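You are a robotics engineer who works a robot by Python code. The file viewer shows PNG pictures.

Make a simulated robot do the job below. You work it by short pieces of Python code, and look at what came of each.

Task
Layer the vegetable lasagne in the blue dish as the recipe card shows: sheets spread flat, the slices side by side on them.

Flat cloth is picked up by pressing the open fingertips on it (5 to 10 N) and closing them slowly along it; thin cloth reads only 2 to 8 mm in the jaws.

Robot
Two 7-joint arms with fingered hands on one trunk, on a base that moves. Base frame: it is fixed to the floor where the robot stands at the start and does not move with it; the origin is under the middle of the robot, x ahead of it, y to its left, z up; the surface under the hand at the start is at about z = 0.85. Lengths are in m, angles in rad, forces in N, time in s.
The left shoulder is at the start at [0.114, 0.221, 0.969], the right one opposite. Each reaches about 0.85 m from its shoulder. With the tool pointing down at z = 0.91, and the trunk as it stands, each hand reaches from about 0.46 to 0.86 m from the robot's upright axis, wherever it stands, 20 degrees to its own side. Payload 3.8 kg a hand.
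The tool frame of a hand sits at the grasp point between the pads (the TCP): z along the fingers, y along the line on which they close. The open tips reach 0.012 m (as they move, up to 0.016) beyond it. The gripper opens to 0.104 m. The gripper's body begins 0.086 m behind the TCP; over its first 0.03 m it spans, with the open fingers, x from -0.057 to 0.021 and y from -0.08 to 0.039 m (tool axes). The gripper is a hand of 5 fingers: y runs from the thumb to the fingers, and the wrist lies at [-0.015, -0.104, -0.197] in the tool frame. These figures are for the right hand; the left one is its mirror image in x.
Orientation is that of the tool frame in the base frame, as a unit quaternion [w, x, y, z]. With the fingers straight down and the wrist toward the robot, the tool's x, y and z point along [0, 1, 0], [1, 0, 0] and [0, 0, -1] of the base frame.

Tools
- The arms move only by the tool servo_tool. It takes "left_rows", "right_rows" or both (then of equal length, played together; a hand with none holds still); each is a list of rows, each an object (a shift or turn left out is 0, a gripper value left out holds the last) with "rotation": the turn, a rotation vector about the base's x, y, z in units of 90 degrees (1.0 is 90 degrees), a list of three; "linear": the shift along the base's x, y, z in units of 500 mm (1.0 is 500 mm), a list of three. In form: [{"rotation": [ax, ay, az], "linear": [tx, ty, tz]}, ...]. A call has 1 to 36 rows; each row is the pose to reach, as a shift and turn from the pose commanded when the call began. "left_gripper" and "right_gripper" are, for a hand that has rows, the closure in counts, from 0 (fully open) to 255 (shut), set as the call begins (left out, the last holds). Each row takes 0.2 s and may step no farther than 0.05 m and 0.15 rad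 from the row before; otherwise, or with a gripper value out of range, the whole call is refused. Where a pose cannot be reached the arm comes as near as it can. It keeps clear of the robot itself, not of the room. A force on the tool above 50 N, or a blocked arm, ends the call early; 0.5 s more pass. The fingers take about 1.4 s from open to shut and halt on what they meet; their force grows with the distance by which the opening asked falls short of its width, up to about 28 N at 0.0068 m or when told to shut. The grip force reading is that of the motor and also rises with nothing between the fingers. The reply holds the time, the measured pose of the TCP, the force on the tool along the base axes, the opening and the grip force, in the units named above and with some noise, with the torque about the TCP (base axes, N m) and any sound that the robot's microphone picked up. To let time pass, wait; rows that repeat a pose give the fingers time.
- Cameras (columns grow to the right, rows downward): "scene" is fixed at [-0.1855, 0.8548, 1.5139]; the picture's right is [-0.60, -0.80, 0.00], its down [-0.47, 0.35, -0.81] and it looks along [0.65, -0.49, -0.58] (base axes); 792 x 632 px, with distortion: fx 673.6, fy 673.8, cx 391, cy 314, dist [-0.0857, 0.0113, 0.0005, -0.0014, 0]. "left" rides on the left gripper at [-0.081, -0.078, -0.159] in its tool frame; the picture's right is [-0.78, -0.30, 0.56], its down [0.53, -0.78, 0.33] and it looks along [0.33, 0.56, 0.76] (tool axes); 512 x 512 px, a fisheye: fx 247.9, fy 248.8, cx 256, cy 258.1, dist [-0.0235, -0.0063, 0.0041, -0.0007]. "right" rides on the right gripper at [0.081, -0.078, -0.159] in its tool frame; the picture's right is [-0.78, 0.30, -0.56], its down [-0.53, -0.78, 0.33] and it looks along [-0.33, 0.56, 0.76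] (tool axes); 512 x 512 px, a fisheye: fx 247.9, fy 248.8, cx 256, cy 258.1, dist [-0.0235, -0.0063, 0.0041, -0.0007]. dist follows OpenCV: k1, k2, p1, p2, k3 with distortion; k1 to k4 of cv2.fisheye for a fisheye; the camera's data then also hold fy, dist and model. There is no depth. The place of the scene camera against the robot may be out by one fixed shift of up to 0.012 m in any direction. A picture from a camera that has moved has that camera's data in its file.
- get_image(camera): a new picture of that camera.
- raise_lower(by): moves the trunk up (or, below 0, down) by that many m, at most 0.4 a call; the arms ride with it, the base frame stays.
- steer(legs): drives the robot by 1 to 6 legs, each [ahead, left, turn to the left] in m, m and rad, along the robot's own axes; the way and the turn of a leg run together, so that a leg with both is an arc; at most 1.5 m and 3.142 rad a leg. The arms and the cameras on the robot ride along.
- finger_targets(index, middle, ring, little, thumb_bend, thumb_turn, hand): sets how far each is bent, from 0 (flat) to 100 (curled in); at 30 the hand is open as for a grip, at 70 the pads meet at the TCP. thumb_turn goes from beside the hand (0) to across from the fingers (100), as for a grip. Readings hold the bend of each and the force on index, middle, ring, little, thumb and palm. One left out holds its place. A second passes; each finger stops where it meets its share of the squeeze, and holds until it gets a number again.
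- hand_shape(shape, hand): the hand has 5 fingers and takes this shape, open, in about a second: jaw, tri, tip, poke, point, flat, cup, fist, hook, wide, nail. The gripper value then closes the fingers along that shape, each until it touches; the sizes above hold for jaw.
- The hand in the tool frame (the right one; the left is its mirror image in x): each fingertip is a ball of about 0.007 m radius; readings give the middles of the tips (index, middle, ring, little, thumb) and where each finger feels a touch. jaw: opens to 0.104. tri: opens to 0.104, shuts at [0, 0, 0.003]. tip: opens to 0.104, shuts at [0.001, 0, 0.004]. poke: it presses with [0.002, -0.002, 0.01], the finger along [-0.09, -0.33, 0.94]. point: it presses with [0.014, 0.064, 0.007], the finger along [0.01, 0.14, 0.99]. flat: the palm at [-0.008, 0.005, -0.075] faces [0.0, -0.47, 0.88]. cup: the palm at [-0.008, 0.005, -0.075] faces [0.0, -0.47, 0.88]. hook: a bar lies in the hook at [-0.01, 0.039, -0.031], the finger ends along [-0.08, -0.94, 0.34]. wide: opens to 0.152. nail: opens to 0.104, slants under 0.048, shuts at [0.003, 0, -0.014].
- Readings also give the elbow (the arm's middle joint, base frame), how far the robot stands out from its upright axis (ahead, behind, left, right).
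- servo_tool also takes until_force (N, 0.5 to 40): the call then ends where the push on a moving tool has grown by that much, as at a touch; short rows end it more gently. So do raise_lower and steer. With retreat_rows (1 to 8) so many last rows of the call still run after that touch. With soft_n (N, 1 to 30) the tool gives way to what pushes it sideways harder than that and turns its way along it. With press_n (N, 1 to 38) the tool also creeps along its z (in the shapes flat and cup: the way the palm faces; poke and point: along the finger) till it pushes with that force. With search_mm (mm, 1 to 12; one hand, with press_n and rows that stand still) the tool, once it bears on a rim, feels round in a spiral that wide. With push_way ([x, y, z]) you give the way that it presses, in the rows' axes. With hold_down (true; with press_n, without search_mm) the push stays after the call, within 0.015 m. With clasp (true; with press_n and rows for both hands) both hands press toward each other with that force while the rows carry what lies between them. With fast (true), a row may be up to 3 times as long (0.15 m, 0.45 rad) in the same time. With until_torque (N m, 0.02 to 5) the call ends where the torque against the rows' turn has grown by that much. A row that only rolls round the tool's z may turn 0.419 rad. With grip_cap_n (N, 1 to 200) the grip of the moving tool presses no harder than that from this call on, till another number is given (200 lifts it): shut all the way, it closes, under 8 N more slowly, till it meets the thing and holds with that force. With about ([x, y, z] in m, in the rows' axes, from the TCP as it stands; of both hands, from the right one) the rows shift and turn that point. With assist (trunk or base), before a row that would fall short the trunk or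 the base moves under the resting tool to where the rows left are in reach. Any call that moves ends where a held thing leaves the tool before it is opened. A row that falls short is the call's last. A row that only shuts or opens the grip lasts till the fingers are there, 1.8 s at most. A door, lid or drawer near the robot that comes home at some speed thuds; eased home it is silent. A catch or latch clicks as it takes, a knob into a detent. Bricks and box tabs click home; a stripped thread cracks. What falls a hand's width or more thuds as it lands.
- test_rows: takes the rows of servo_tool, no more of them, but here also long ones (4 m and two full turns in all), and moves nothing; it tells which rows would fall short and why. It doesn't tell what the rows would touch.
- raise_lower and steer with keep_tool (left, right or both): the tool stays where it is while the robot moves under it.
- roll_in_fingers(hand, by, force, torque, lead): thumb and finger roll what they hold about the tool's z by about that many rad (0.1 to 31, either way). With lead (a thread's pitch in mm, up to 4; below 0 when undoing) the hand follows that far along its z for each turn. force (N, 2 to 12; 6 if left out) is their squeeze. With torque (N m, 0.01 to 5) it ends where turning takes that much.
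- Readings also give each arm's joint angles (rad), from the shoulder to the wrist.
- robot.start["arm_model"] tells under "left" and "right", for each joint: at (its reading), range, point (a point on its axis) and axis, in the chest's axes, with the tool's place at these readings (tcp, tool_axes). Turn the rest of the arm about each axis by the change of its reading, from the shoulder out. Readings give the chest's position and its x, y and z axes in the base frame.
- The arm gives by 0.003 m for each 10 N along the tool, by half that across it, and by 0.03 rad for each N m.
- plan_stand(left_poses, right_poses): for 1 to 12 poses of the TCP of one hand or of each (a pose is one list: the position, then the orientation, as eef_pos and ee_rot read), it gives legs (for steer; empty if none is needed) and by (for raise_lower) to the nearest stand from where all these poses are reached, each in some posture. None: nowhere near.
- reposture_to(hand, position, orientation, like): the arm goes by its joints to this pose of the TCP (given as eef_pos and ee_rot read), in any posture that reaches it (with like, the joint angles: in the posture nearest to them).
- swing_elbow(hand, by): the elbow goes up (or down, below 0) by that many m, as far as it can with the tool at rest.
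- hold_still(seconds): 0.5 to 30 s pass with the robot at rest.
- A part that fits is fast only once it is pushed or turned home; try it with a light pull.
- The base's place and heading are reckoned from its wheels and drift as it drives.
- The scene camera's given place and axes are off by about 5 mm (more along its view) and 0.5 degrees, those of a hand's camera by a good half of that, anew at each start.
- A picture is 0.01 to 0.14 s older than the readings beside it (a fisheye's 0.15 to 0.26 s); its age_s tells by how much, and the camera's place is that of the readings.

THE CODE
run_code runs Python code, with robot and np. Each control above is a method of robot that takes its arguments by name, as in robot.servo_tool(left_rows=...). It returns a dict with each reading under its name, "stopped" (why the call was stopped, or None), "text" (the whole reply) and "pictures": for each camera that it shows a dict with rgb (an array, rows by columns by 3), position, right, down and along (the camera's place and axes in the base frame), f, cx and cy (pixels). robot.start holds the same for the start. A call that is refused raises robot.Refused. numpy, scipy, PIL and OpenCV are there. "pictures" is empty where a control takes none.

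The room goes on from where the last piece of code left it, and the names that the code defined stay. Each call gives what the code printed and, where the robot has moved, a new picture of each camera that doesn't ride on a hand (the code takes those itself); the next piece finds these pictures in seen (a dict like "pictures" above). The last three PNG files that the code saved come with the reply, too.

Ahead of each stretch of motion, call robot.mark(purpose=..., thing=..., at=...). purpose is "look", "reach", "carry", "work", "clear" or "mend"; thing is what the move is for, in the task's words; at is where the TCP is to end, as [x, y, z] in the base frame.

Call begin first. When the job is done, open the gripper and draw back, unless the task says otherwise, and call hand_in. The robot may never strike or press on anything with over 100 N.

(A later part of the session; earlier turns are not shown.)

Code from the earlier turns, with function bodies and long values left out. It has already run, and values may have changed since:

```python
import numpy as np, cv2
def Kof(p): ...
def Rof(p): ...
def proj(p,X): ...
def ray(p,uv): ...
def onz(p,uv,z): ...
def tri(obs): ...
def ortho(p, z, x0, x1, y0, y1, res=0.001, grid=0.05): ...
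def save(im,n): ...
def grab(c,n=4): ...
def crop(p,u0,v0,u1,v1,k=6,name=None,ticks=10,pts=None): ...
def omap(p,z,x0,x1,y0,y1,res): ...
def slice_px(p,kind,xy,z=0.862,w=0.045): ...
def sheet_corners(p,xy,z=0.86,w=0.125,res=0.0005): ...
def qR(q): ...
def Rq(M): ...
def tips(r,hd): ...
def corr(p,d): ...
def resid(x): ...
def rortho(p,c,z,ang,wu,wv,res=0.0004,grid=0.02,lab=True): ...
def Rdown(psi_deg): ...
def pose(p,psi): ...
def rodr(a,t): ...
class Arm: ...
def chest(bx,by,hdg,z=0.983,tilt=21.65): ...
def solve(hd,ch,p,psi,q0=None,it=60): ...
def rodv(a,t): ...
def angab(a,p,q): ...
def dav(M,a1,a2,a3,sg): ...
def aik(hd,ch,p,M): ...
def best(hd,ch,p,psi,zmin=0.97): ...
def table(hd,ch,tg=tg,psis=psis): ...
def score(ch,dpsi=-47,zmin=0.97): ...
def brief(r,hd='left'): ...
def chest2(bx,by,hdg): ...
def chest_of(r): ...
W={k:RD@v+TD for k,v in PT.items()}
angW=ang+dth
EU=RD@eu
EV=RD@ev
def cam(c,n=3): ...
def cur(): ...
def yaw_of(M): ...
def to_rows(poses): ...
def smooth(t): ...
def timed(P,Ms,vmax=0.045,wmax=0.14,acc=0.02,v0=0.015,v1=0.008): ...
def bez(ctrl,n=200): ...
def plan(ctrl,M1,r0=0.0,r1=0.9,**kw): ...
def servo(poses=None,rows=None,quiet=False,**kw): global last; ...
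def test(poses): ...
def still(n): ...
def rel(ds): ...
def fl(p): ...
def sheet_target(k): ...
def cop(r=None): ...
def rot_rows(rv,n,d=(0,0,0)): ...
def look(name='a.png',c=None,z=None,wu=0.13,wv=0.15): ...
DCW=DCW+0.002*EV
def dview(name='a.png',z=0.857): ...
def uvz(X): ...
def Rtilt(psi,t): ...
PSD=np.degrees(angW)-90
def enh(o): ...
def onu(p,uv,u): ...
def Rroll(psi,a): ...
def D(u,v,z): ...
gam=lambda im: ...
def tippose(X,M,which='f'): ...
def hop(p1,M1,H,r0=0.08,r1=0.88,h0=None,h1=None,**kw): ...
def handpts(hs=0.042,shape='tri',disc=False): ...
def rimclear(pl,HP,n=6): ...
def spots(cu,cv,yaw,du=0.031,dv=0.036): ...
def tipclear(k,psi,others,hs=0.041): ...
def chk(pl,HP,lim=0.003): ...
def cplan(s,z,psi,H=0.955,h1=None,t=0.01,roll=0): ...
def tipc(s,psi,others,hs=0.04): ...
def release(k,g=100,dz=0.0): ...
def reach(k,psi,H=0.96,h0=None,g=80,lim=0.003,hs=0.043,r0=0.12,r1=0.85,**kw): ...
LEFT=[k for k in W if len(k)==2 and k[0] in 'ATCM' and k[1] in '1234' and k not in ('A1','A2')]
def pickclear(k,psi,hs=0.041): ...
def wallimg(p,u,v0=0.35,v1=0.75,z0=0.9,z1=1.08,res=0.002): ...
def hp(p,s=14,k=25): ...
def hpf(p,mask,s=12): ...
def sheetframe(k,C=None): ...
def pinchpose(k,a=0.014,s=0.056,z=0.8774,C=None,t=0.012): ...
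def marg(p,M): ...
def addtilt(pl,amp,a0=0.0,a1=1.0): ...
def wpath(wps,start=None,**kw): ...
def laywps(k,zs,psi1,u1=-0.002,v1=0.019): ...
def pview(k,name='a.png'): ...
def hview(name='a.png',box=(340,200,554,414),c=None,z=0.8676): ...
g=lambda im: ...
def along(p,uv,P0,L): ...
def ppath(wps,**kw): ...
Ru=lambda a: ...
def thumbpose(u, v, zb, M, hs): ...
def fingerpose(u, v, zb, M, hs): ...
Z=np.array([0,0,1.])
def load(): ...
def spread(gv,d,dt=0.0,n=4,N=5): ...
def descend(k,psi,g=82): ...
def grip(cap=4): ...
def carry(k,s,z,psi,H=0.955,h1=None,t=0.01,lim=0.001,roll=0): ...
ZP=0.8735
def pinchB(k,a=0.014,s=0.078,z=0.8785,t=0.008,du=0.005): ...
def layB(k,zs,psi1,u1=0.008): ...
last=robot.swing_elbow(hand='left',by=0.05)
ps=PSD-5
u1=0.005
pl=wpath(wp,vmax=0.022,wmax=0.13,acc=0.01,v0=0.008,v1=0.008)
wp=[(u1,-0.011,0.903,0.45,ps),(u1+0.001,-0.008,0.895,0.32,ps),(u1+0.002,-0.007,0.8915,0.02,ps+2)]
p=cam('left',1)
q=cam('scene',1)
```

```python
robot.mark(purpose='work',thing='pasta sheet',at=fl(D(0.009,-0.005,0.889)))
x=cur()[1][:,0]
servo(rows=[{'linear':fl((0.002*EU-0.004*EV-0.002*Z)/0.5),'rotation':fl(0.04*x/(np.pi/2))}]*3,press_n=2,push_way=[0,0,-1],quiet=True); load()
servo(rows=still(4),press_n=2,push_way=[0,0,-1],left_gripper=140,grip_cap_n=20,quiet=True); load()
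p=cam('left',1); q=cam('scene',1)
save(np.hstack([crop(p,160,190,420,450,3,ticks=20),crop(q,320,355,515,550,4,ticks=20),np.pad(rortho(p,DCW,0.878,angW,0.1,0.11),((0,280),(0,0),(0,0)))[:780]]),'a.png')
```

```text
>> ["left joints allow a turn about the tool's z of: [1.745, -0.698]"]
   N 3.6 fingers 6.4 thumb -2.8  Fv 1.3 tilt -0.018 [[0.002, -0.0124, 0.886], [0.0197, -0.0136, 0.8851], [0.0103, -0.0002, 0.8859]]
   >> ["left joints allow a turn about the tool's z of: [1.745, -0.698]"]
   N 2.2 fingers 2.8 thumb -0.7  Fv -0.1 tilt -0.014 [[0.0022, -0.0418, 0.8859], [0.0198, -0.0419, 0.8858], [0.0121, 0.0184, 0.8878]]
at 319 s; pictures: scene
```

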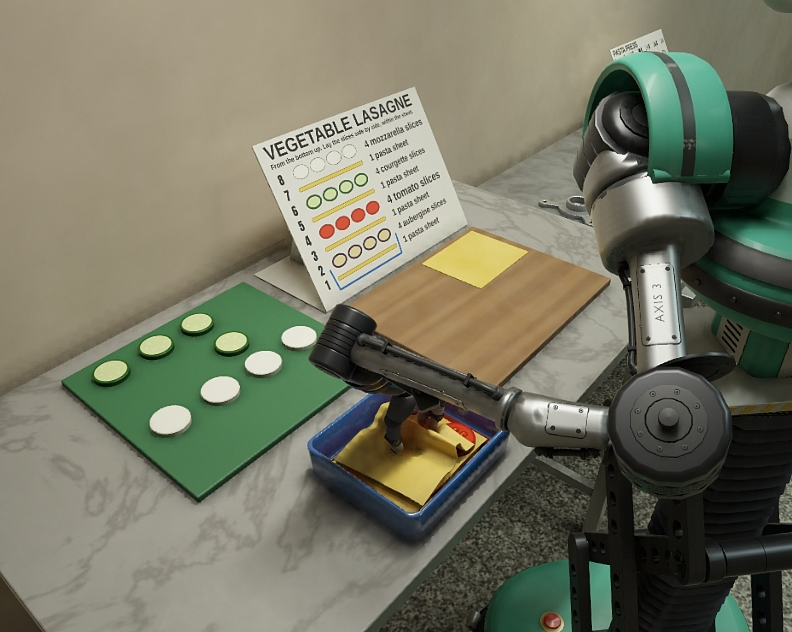

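```python
def dv(name='a.png',z=0.878):
    p=cam('left',1); q=cam('scene',1)
    a=crop(q,320,365,520,540,3,ticks=0); a=np.pad(a,((0,75),(0,0),(0,0))); b=rortho(p,DCW,z,angW,0.12,0.12)[:600]; c=crop(p,190,200,430,440,3,ticks=0); c=cv2.resize(c,(600,600))
    save(np.hstack([a,c,b]),name); return p,q
p,q=dv()
```

```text
at 319 s; pictures: a.png
```

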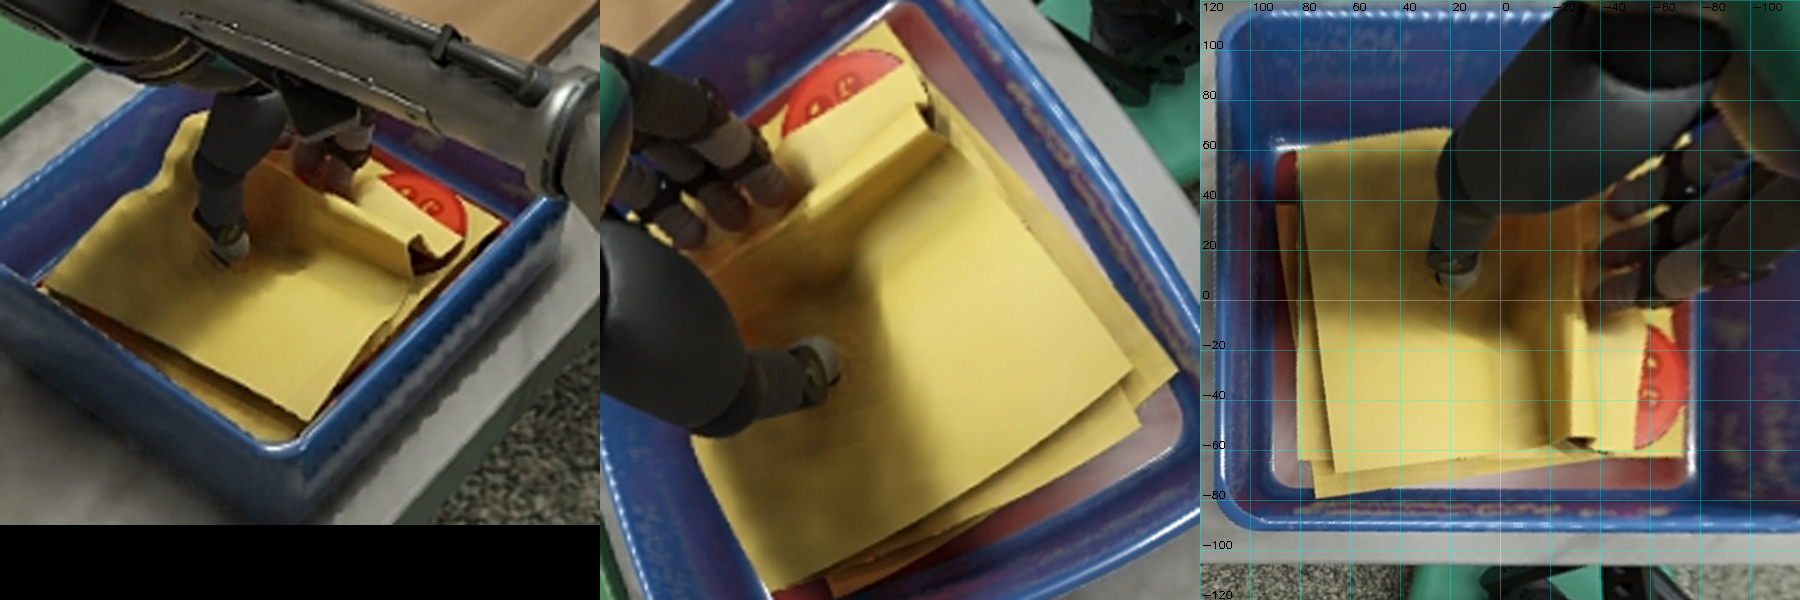

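```python
p0,M0=cur(); ft=tips(last,'left')[1]
servo(rows=[{'linear':[0,0,0],'rotation':fl(-0.028*M0[:,0]/(np.pi/2))}]*4,about=fl(ft-p0),press_n=3.5,push_way=[0,0,-1],left_gripper=100,quiet=True); load()
p,q=dv()
```

```text
>> ["left joints allow a turn about the tool's z of: [1.745, -0.698]"]
   N 3.6 fingers 1.7 thumb 1.9  Fv -0.3 tilt 0.010 [[0.0022, -0.0512, 0.8861], [0.019, -0.0519, 0.8864], [0.0132, 0.0286, 0.8862]]
at 320 s; pictures: scene, a.png
```

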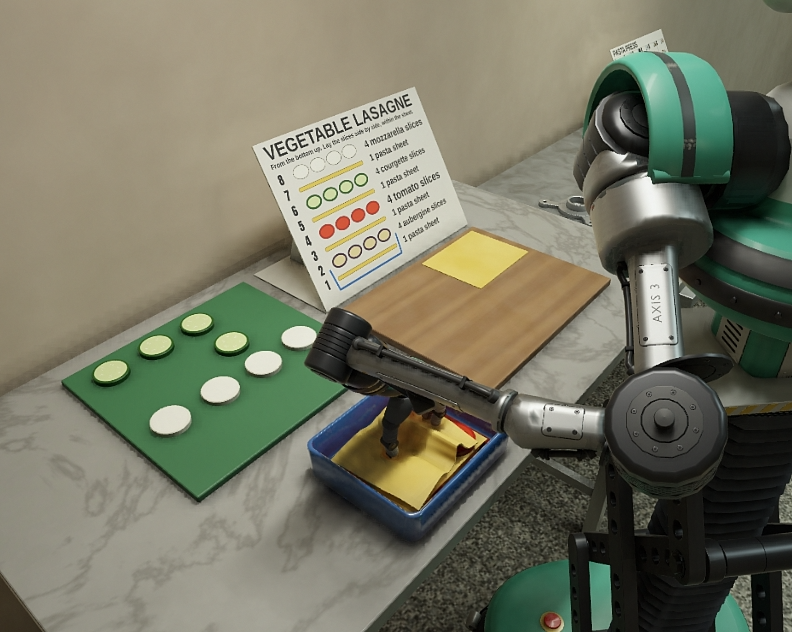

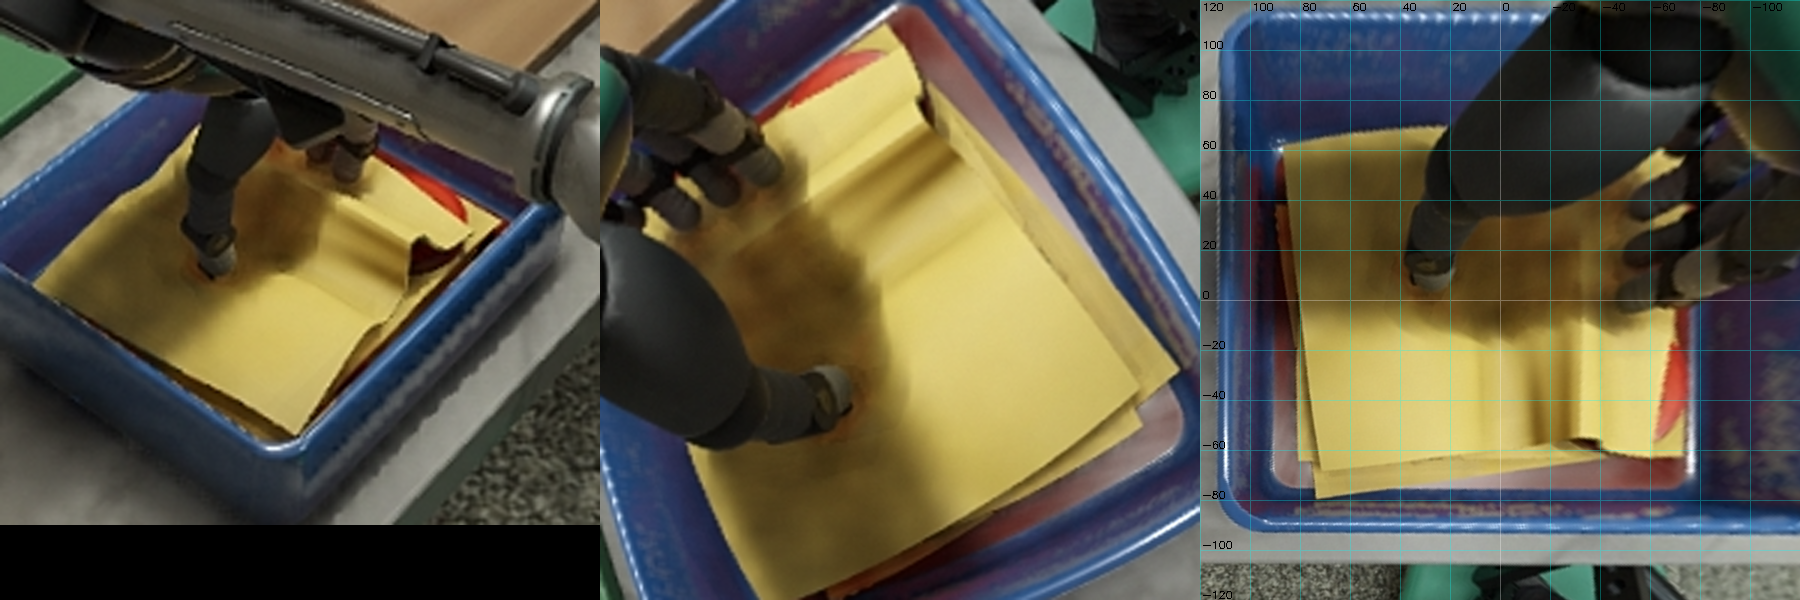

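```python
servo(rows=still(3),press_n=3.5,push_way=[0,0,-1],left_gripper=52,quiet=True); load()
p,q=dv()
```

```text
>> ["left joints allow a turn about the tool's z of: [1.745, -0.698]"]
   N 1.2 fingers 1.4 thumb -0.2  Fv -0.3 tilt 0.010 [[0.0009, -0.0509, 0.8835], [0.0175, -0.0591, 0.8831], [0.0111, 0.0254, 0.8827]]
at 323 s; pictures: scene, a.png
```

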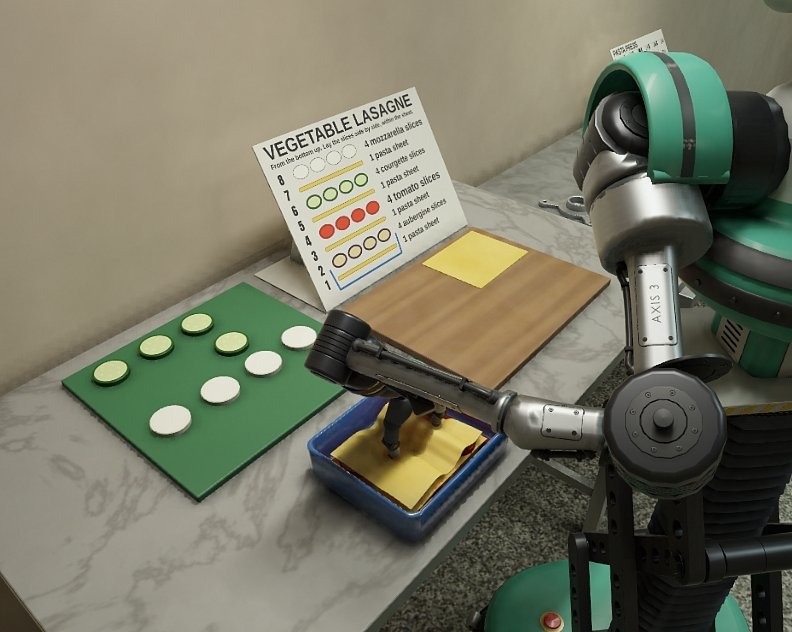

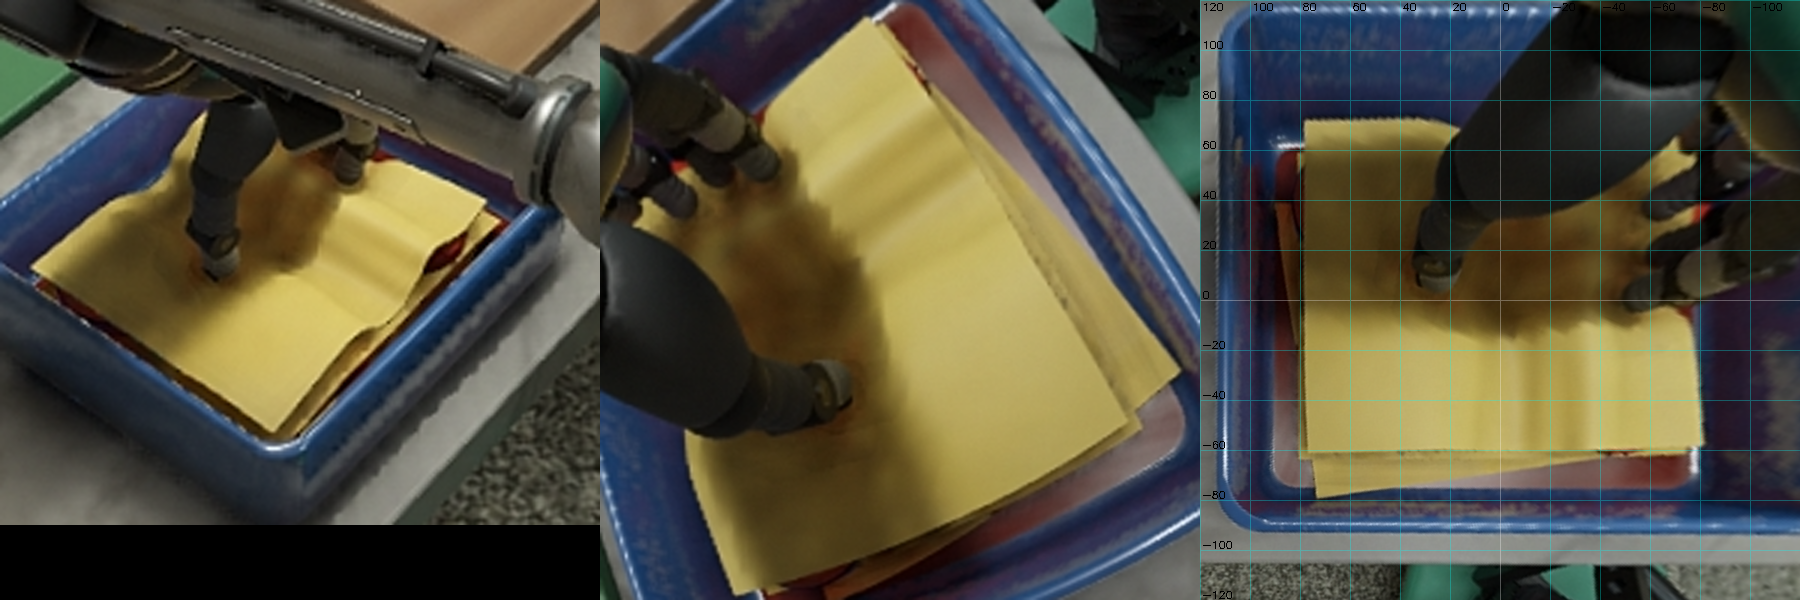

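```python
print(last['left_fingertips'],last['left_grasp_force'])
last=robot.hold_still(seconds=2)
robot.mark(purpose='clear',thing='pasta sheet',at=fl(cur()[0]+[0,0,0.04]))
servo(rows=rel([0.003*Z,0.009*Z,0.02*Z,0.035*Z]),quiet=True)
if last['stopped']: servo(rows=rel([0.012*Z,0.028*Z]),quiet=True)
p=cam('left',3); q=cam('scene',3)
save(np.hstack([g(crop(p,200,200,420,420,4,ticks=20)),g(crop(q,320,385,496,531,6,ticks=20))[:876].repeat(1,0)[:876] if False else np.pad(g(crop(q,320,385,496,531,6,ticks=20)),((0,4),(0,0),(0,0)))]),'b.png')
p,q=dv()
```

```text
[[-0.0058, 0.0404, 0.004], [0.0112, 0.0477, 0.0044], [0.0276, 0.043, -0.0002], [0.0426, 0.0442, -0.0127], [0.0002, -0.0363, 0.004]] 2.9
   >> ["left joints allow a turn about the tool's z of: [1.222, -0.698]"]
at 327 s; pictures: scene, b.png, a.png
```

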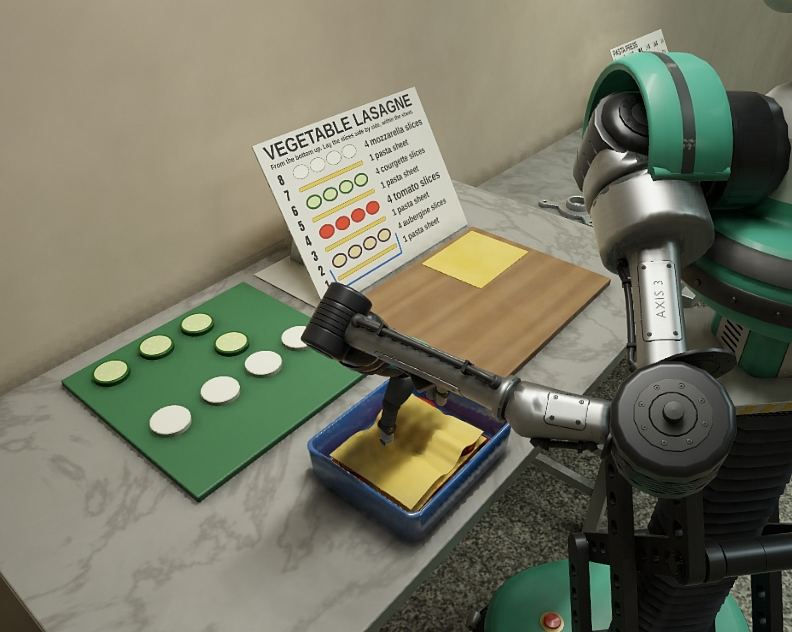

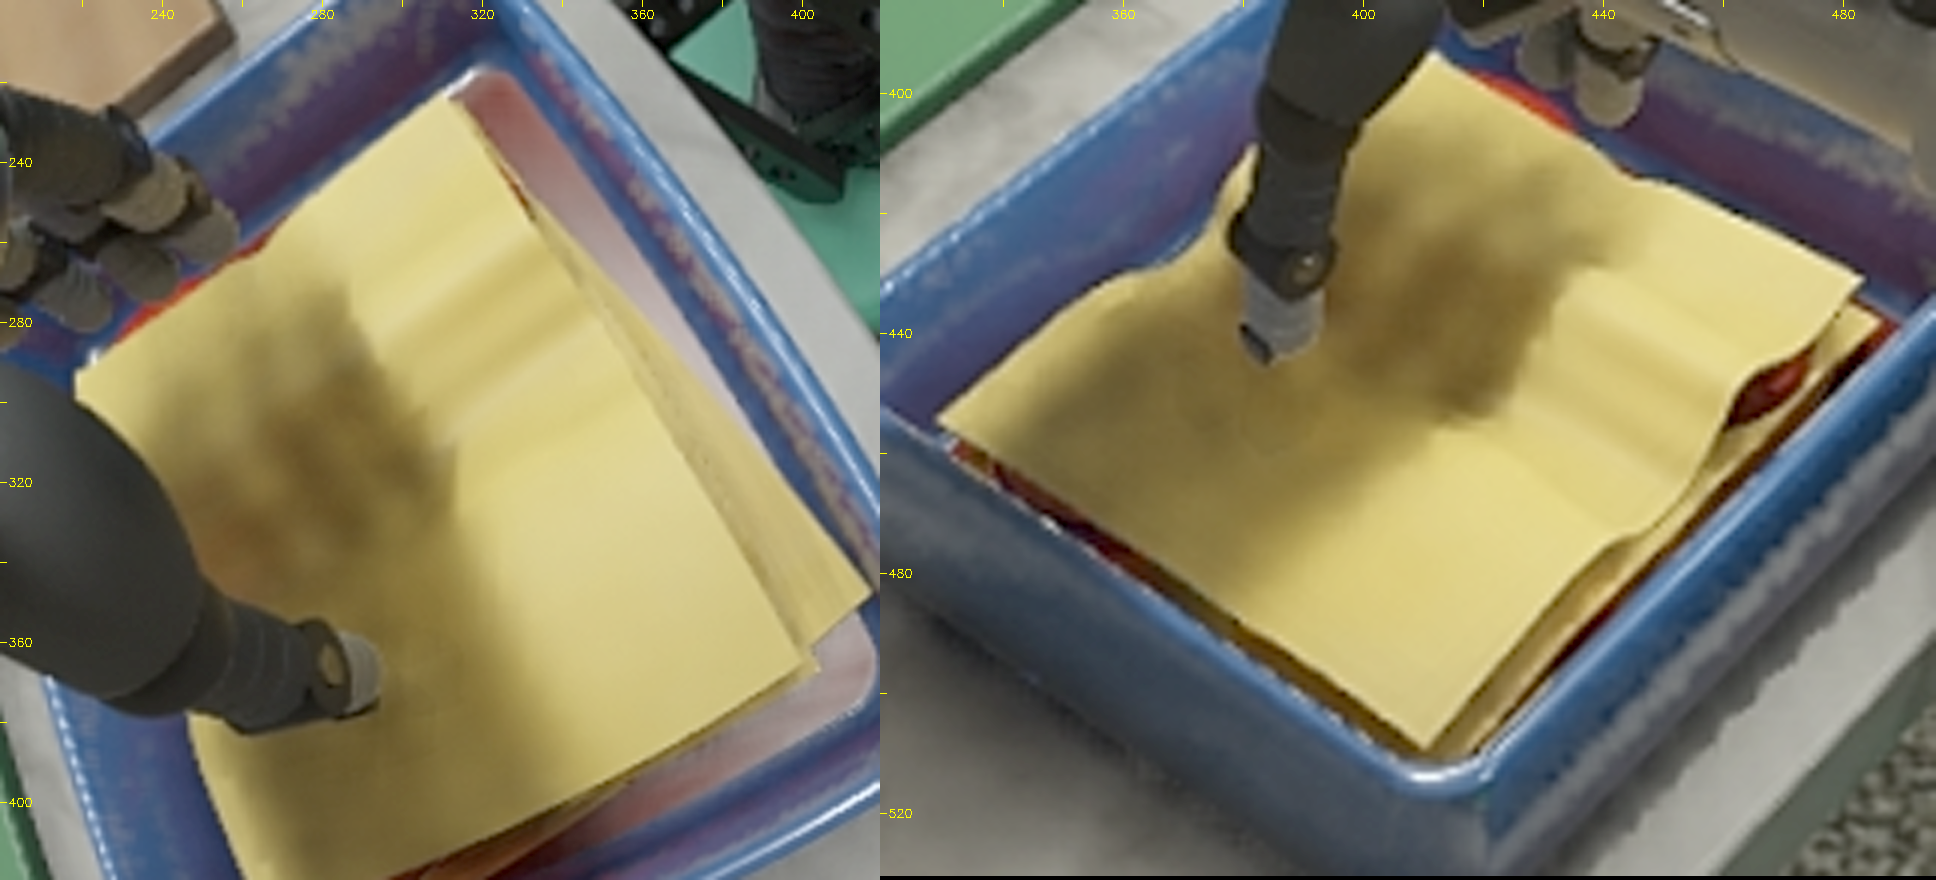

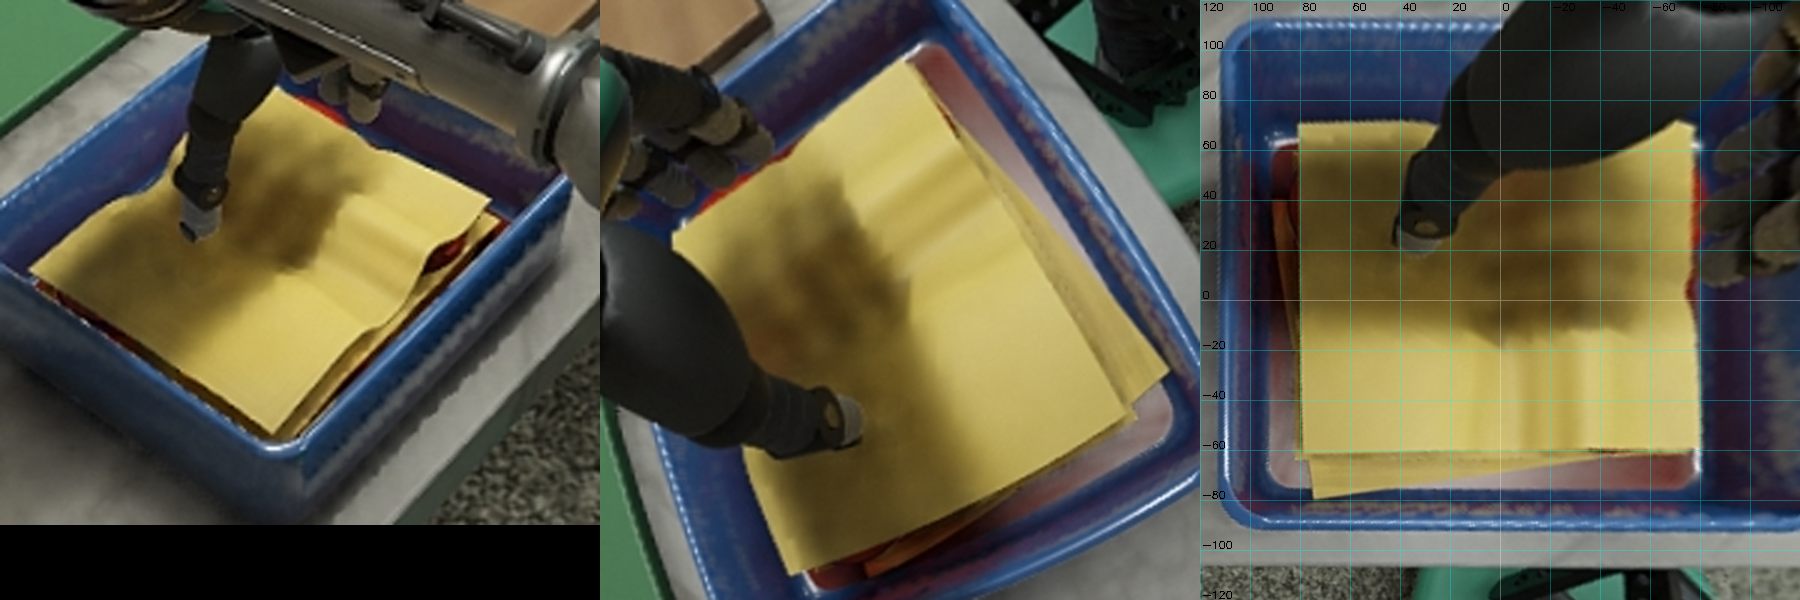

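```python
p=cam('left',6); q=cam('scene',6)
print(uvz(onz(p,np.array([(229,286),(236,277.5),(248,269.5)]),0.876)),uvz(onz(q,np.array([(418.5,396.3),(427,398.5),(435,405.5)]),0.876)))
g2=lambda im:(255*(im/255.)**0.5).astype(np.uint8)
save(np.hstack([g2(crop(q,325,440,385,495,14,ticks=5)),np.pad(g2(crop(p,245,395,335,450,10,ticks=10)),((0,220),(0,0),(0,0)))]),'b.png')
save(g2(rortho(p,D(0.02,0.07,0),0.874,angW,0.06,0.04,res=0.0002,grid=0.01)),'a.png')
```

```text
[[ 0.0543 -0.0781  0.876 ]
 [ 0.042  -0.0818  0.876 ]
 [ 0.0247 -0.0808  0.876 ]] [[ 0.0523 -0.0823  0.876 ]
 [ 0.0404 -0.0864  0.876 ]
 [ 0.0232 -0.0823  0.876 ]]
at 327 s; pictures: b.png, a.png
```

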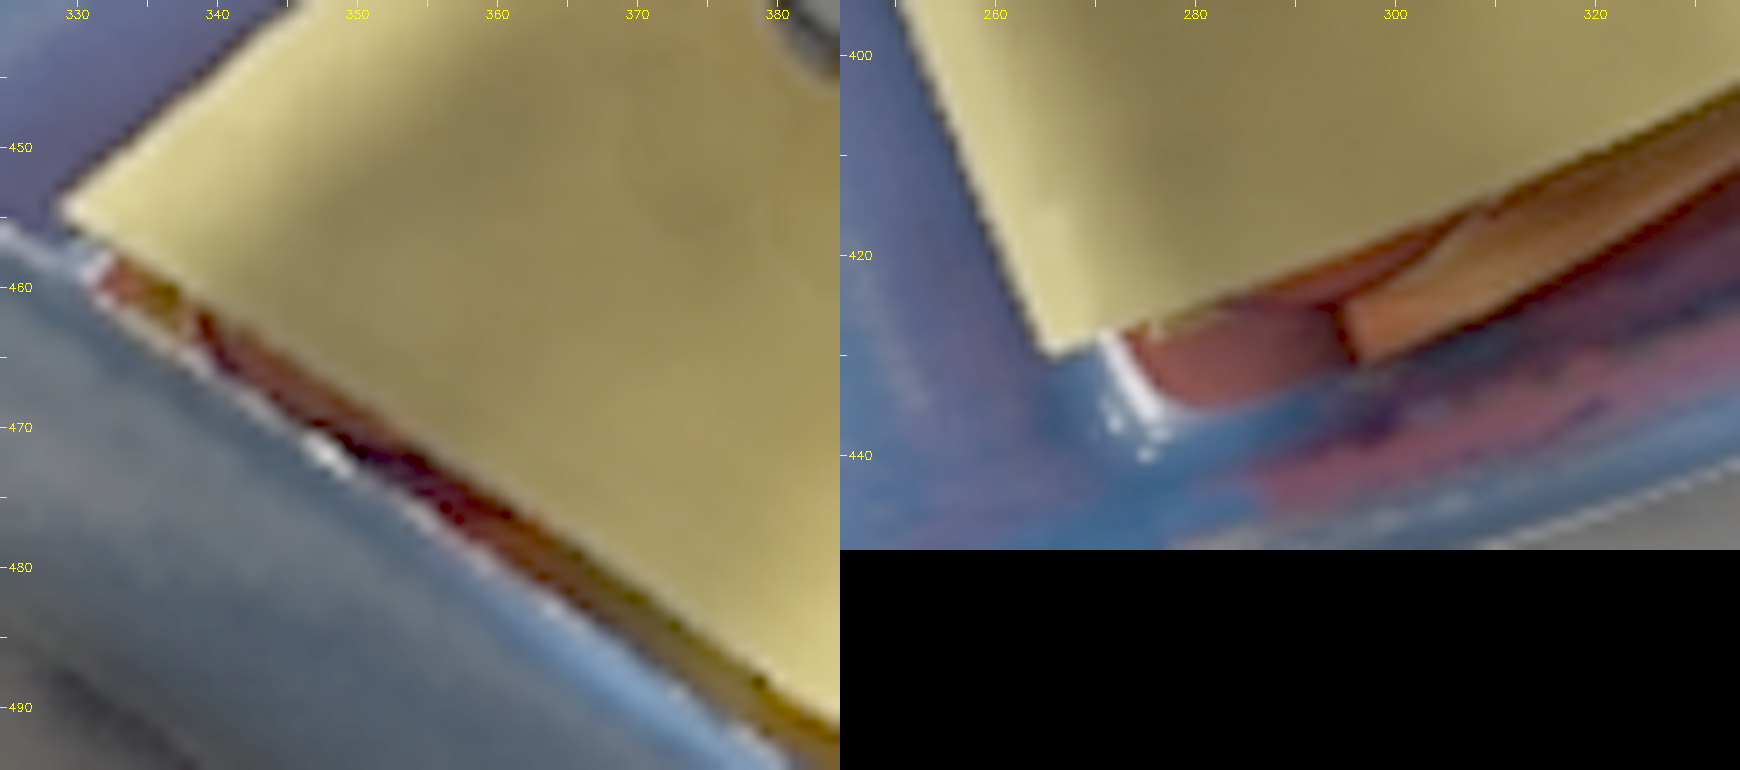

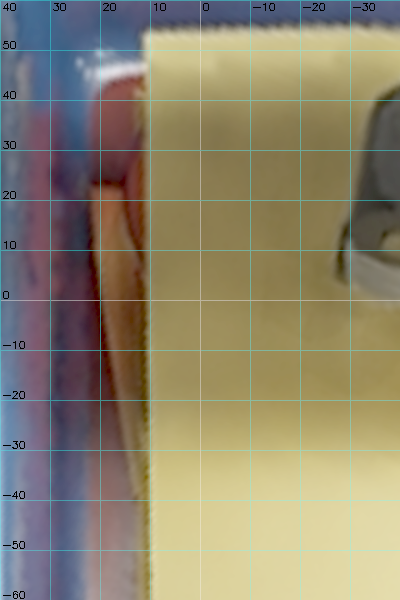

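```python
SP={'n+':np.array([-0.026,0.037]),'f+':np.array([0.036,0.046]),'n-':np.array([-0.026,-0.040]),'f-':np.array([0.036,-0.044])}
for k in ['C4','C3','C2','C1']: print(k,[(ps,marg(np.r_[W[k][:2],0.875],Rdown(ps)),marg(np.r_[W[k][:2],0.93],Rdown(ps)),float(pickclear(k,ps))) for ps in (-40,-22,-10,5,15,25,35)])
k='C4'; c=np.r_[W[k][:2],ZP]
pl=hop(np.r_[c[:2],0.897],Rtilt(30,0.01),0.945,h0=0.94,h1=0.925,v0=0.01,v1=0.005,acc=0.018,r0=0.02,r1=0.85,wmax=0.145)
chk(pl,handpts(0.05,'jaw'),0.0)
robot.mark(purpose='reach',thing='courgette slice',at=fl(c))
servo(pl,left_gripper=40)
last=robot.hand_shape(shape='tri',hand='left')
p=look('a.png',c,0.8705,0.1,0.12)
q=cam('scene',4)
save(np.hstack([crop(q,300,350,520,550,4,ticks=0),np.pad(rortho(q,DCW,0.879,angW,0.12,0.13)[:600],((0,200),(0,0),(0,0)))]),'b.png')
for kk in ['C4','C3','C2','C1']:
    r=slice_px(p,'C',W[kk][:2],z=0.8705); print(kk,None if r is None else ((r[1]-W[kk]).round(4),round(r[2],4)))
```

```text
C4 [(-40, -1, -1, 0.0117), (-22, -1, -1, 0.0229), (-10, -1, -1, 0.0315), (5, -1, 0.26, 0.0425), (15, -1, 0.58, 0.0496), (25, 0.51, 0.72, 0.0494), (35, 0.62, 0.8, 0.0423)]
C3 [(-40, -1, -1, 0.0103), (-22, -1, 0.31, 0.0218), (-10, 0.46, 0.69, 0.0305), (5, 0.76, 0.91, 0.0414), (15, 0.87, 0.95, 0.0477), (25, 0.95, 0.94, 0.0406), (35, 0.99, 0.94, 0.0333)]
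C2 [(-40, -1, 0.49, 0.0179), (-22, 0.72, 0.88, 0.0229), (-10, 0.91, 0.92, 0.0157), (5, 1.03, 0.93, 0.0096), (15, 1.01, 0.92, 0.0082), (25, 1.01, 0.9, 0.0093), (35, 0.97, 0.86, 0.0126)]
C1 [(-40, 0.83, 0.7, 0.0268), (-22, 0.81, 0.73, 0.0144), (-10, 0.82, 0.75, 0.0073), (5, 0.85, 0.77, 0.0018), (15, 0.87, 0.75, 0.0012), (25, 0.85, 0.74, 0.0034), (35, 0.81, 0.71, 0.0077)]
  rows 19 rim 0.022 every row is in reach
t 330.8 stop None pos [0.6762, 0.7278, 0.8985] F [0.2, -1.3, -0.1] w 0.0893 gf 0.2 ff [0.0, 0.0, 0.1, 0.0, 0.1, 0.0] elbow [0.3095, 0.4946, 1.1251] q [-0.124, 1.004, 0.892, 0.733, 0.74, -0.888, -0.059]
   >> ["left joints allow a turn about the tool's z of: [0.349, -1.047]"]
C4 (array([ 0.0011,  0.0007, -0.0002]), np.float64(0.0483))
C3 (array([ 0.0008,  0.0003, -0.0002]), np.float64(0.0485))
C2 (array([ 0.001 , -0.0002, -0.0002]), np.float64(0.0484))
C1 (array([ 0.0024,  0.0064, -0.0002]), np.float64(0.0434))
at 332 s; pictures: scene, a.png, b.png
```

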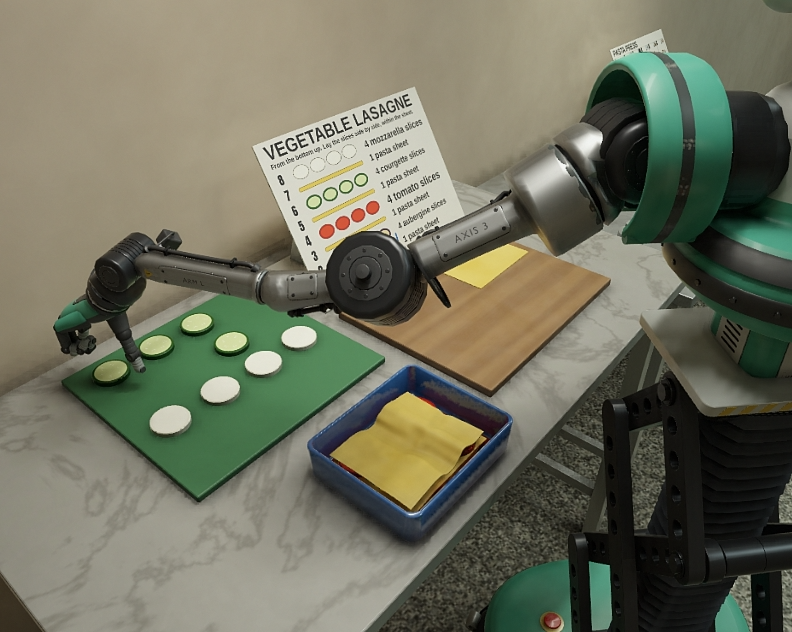

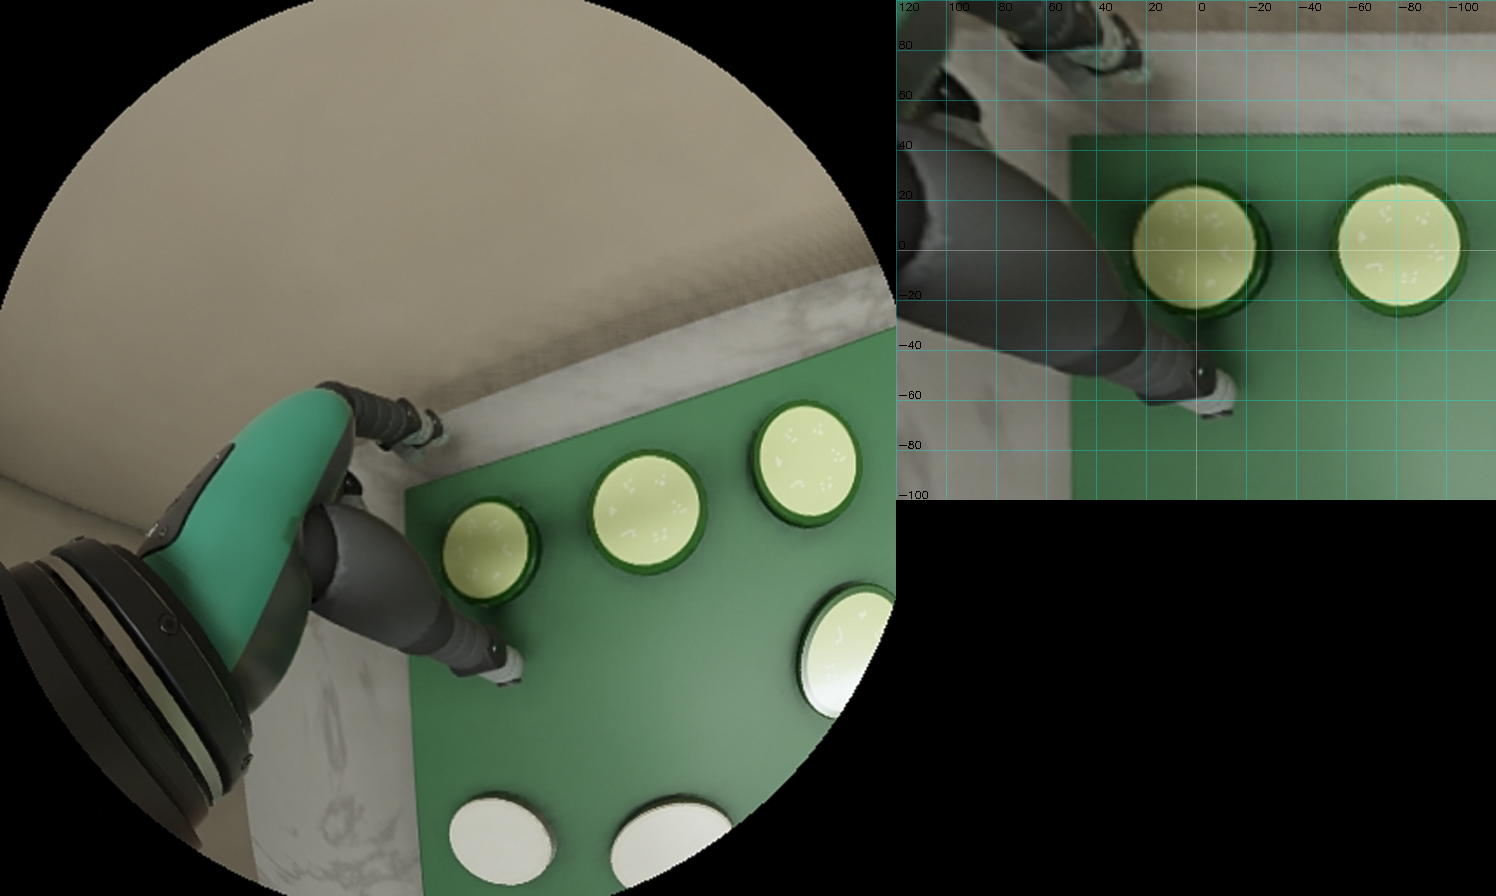

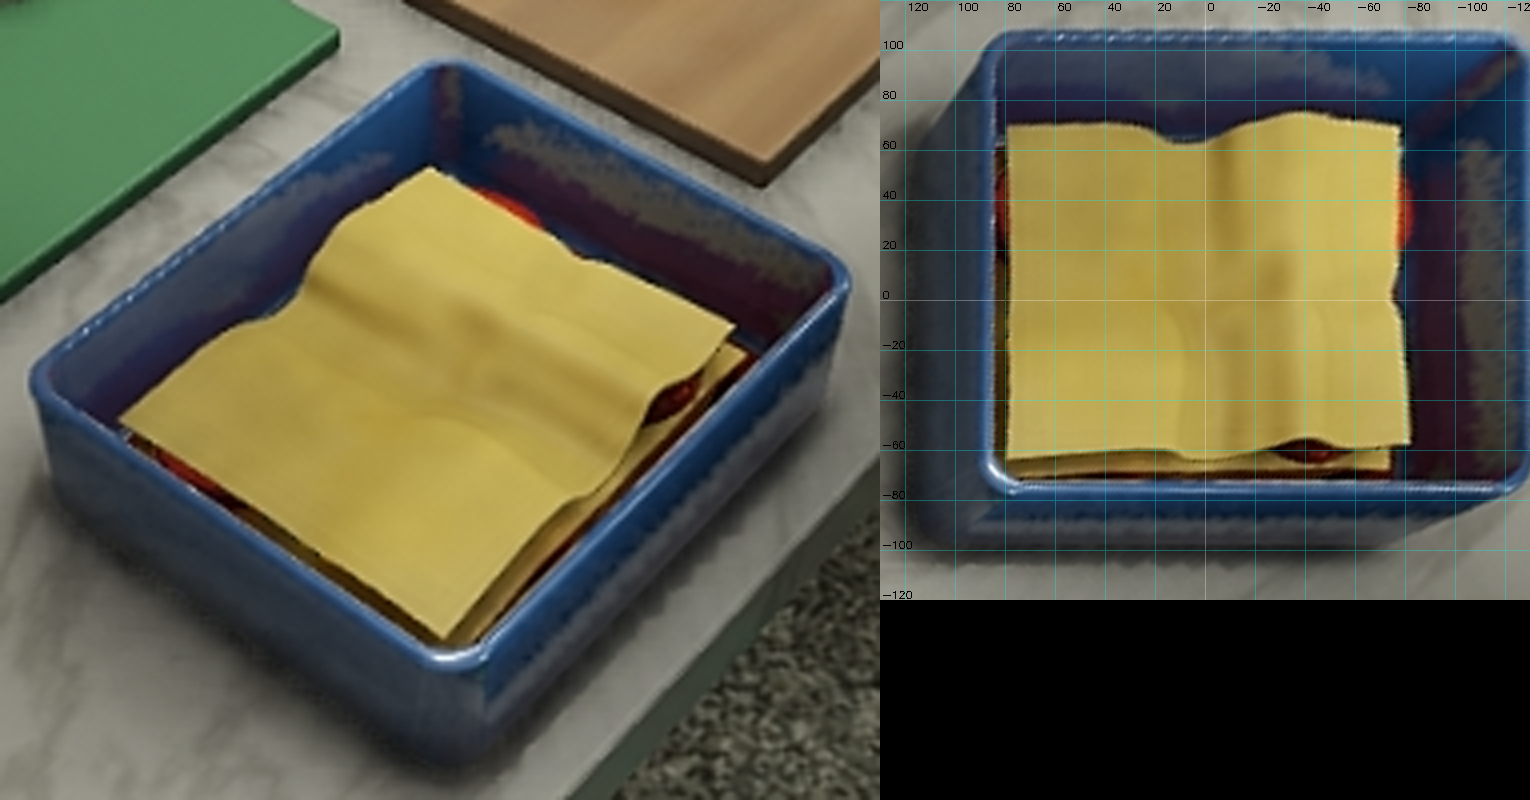

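```python
ZP=0.874
descend('C4',30); grip(); LEFT.remove('C4')
carry('C4',SP['n+'],0.8918,-38,H=0.955,h1=0.95)
p,q=dv(z=0.886)
```

```text
>> ["left joints allow a turn about the tool's z of: [0.175, -0.873]"]
t 334.4 stop None pos [0.6747, 0.7282, 0.8728] F [-1.5, -0.4, 1.5] w 0.0486 gf 4.0 ff [1.6, 1.4, 0.0, 0.1, 5.3, 0.1] elbow [0.3214, 0.4859, 1.1251] q [-0.056, 1.004, 0.84, 0.635, 0.749, -0.822, -0.108]
   >> ["left joints allow a turn about the tool's z of: [0.175, -0.873]"]
  rows 16 rim 0.025 every row is in reach
t 338.5 stop None pos [0.2455, 0.4959, 0.8921] F [0.8, 0.0, 0.5] w 0.0479 gf 3.5 ff [2.0, 1.6, 0.0, 0.0, 3.3, 0.1] elbow [-0.0762, 0.3679, 1.1505] q [-1.162, -0.283, 1.241, 2.143, 1.696, -1.285, -1.428]
   >> ["left joints allow a turn about the tool's z of: [1.92, -0.175]"]
   F tool [ 0.5  0.6 -0.5] T tool [ 0.   -0.    0.01]  tilt [-0.008  0.016] tips [[-0.0074, 0.0294, 0.0042], [0.0091, 0.0299, 0.0045], [0.0248, -0.0054, -0.0621], [0.0365, -0.0071, -0.0676], [-0.0002, -0.0329, 0.0035]] tipz [0.8814 0.881  0.9469 0.9523 0.8811]
at 339 s; pictures: scene, a.png
```

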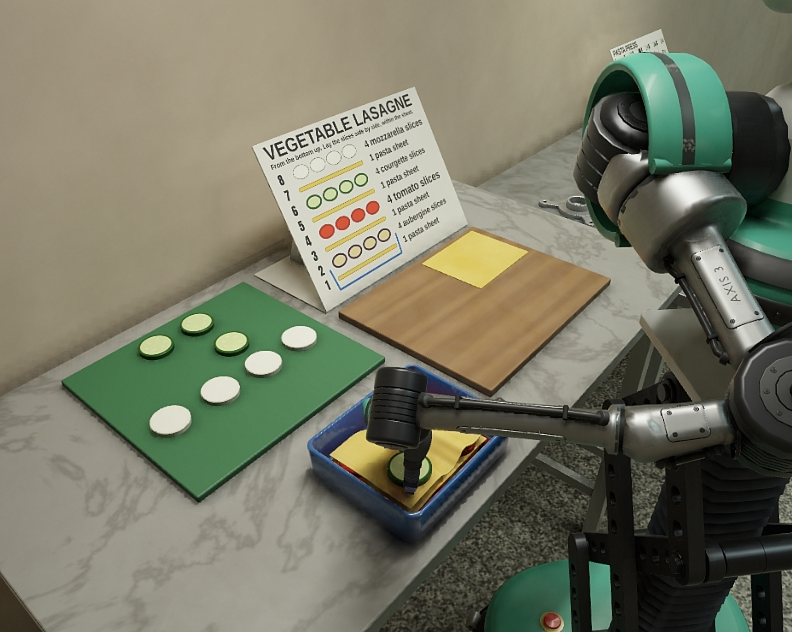

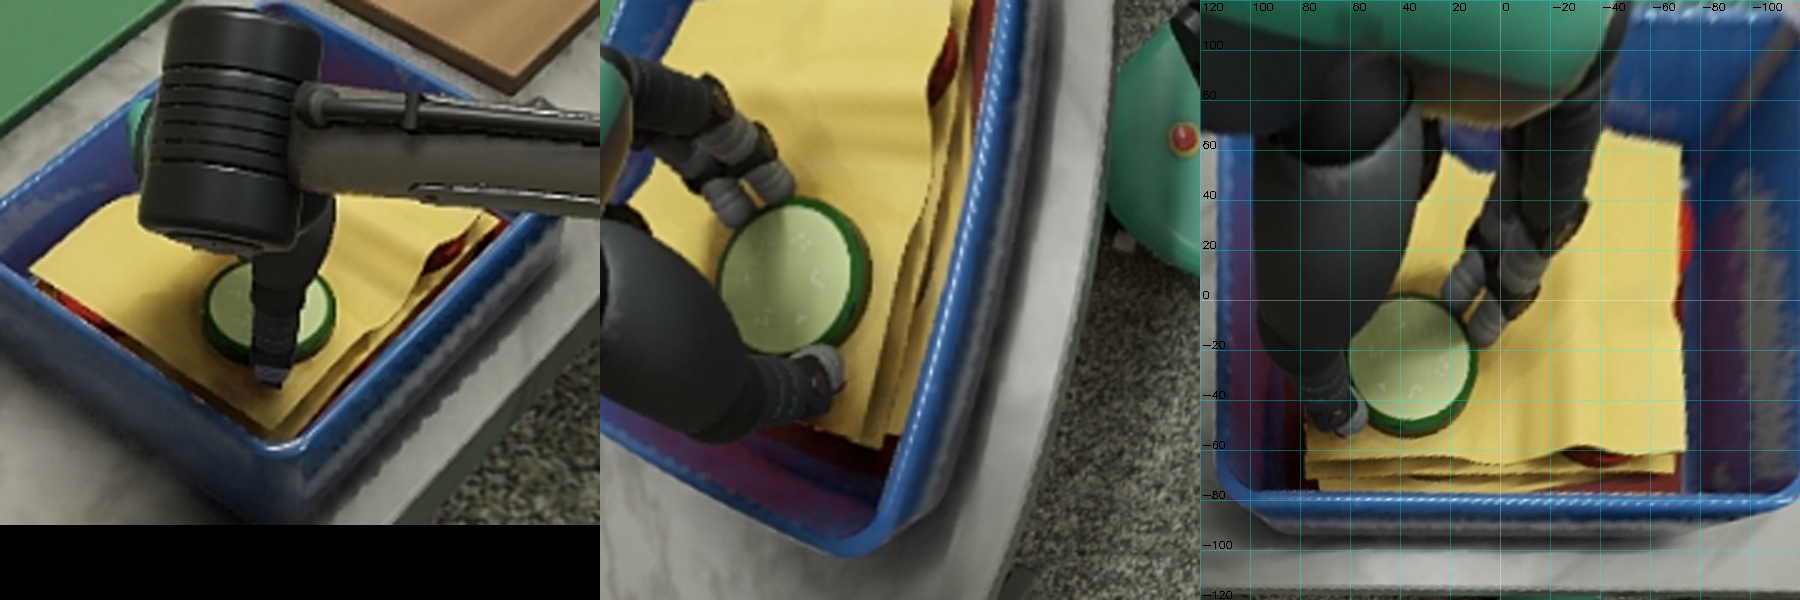

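```python
release('C4',g=96)
c=reach('C3',0,H=0.955,h0=0.95,g=84,hs=0.041)
p=cam('left',1); print(slice_px(p,'C',c[:2],z=0.8705)[1]-np.array(last['left_eef_pos']))
grip(); LEFT.remove('C3')
carry('C3',SP['f+'],0.8918,-38,H=0.955,h1=0.95)
p,q=dv(z=0.886)
```

```text
t 340.1 stop None pos [0.2456, 0.4959, 0.8922] F [-1.0, 0.3, -0.5] w 0.0651 gf 0.1 ff [0.0, 0.1, 0.0, 0.1, 0.0, 0.1] elbow [-0.0762, 0.3679, 1.1505] q [-1.162, -0.283, 1.241, 2.143, 1.695, -1.285, -1.428]
   >> ["left joints allow a turn about the tool's z of: [1.92, -0.175]"]
   F tool [-0.4 -1.   0.5] T tool [ 0.03  0.03 -0.01]  tilt [-0.007  0.014] tips [[-0.0084, 0.039, 0.004], [0.0095, 0.0387, 0.0045], [0.0254, -0.0068, -0.0559], [0.0375, -0.0084, -0.0632], [0.0004, -0.0402, 0.0028]] tipz [0.8818 0.8812 0.9408 0.948  0.8818]
  rows 16 rim 0.022 every row is in reach
t 343.7 stop None pos [0.6921, 0.6504, 0.8733] F [0.8, -1.0, 1.0] w 0.0696 gf 0.1 ff [0.0, 0.0, 0.0, 0.1, 0.7, 0.0] elbow [0.3101, 0.4904, 1.122] q [-0.14, 1.005, 0.742, 0.74, 1.203, -0.913, -0.642]
   >> ["left joints allow a turn about the tool's z of: [0.175, -1.745]"]
[ 0.00300348 -0.00110321 -0.0028    ]
t 345.8 stop None pos [0.692, 0.6507, 0.8737] F [-0.5, -0.2, 0.3] w 0.0474 gf 4.3 ff [1.6, 1.7, 0.0, 0.0, 4.5, 0.0] elbow [0.3101, 0.4904, 1.122] q [-0.14, 1.005, 0.742, 0.74, 1.201, -0.913, -0.642]
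   >> ["left joints allow a turn about the tool's z of: [0.175, -1.745]"]
  rows 14 rim 0.003 every row is in reach
t 349.1 stop None pos [0.3066, 0.5203, 0.8925] F [-0.9, 0.2, -0.5] w 0.047 gf 3.9 ff [1.9, 1.8, 0.0, 0.0, 3.7, 0.0] elbow [-0.0412, 0.4146, 1.1294] q [-1.077, -0.084, 1.262, 2.059, 1.634, -1.279, -1.29]
   >> ["left joints allow a turn about the tool's z of: [2.443, -0.524]"]
   F tool [-0.4 -0.8  0.5] T tool [-0.    0.01 -0.02]  tilt [0.    0.004] tips [[-0.0088, 0.0291, 0.0045], [0.0086, 0.0291, 0.0043], [0.025, -0.0045, -0.0621], [0.0358, -0.0067, -0.0671], [0.0, -0.0342, 0.0032]] tipz [0.8811 0.8813 0.9476 0.9526 0.8821]
at 349 s; pictures: scene, a.png
```

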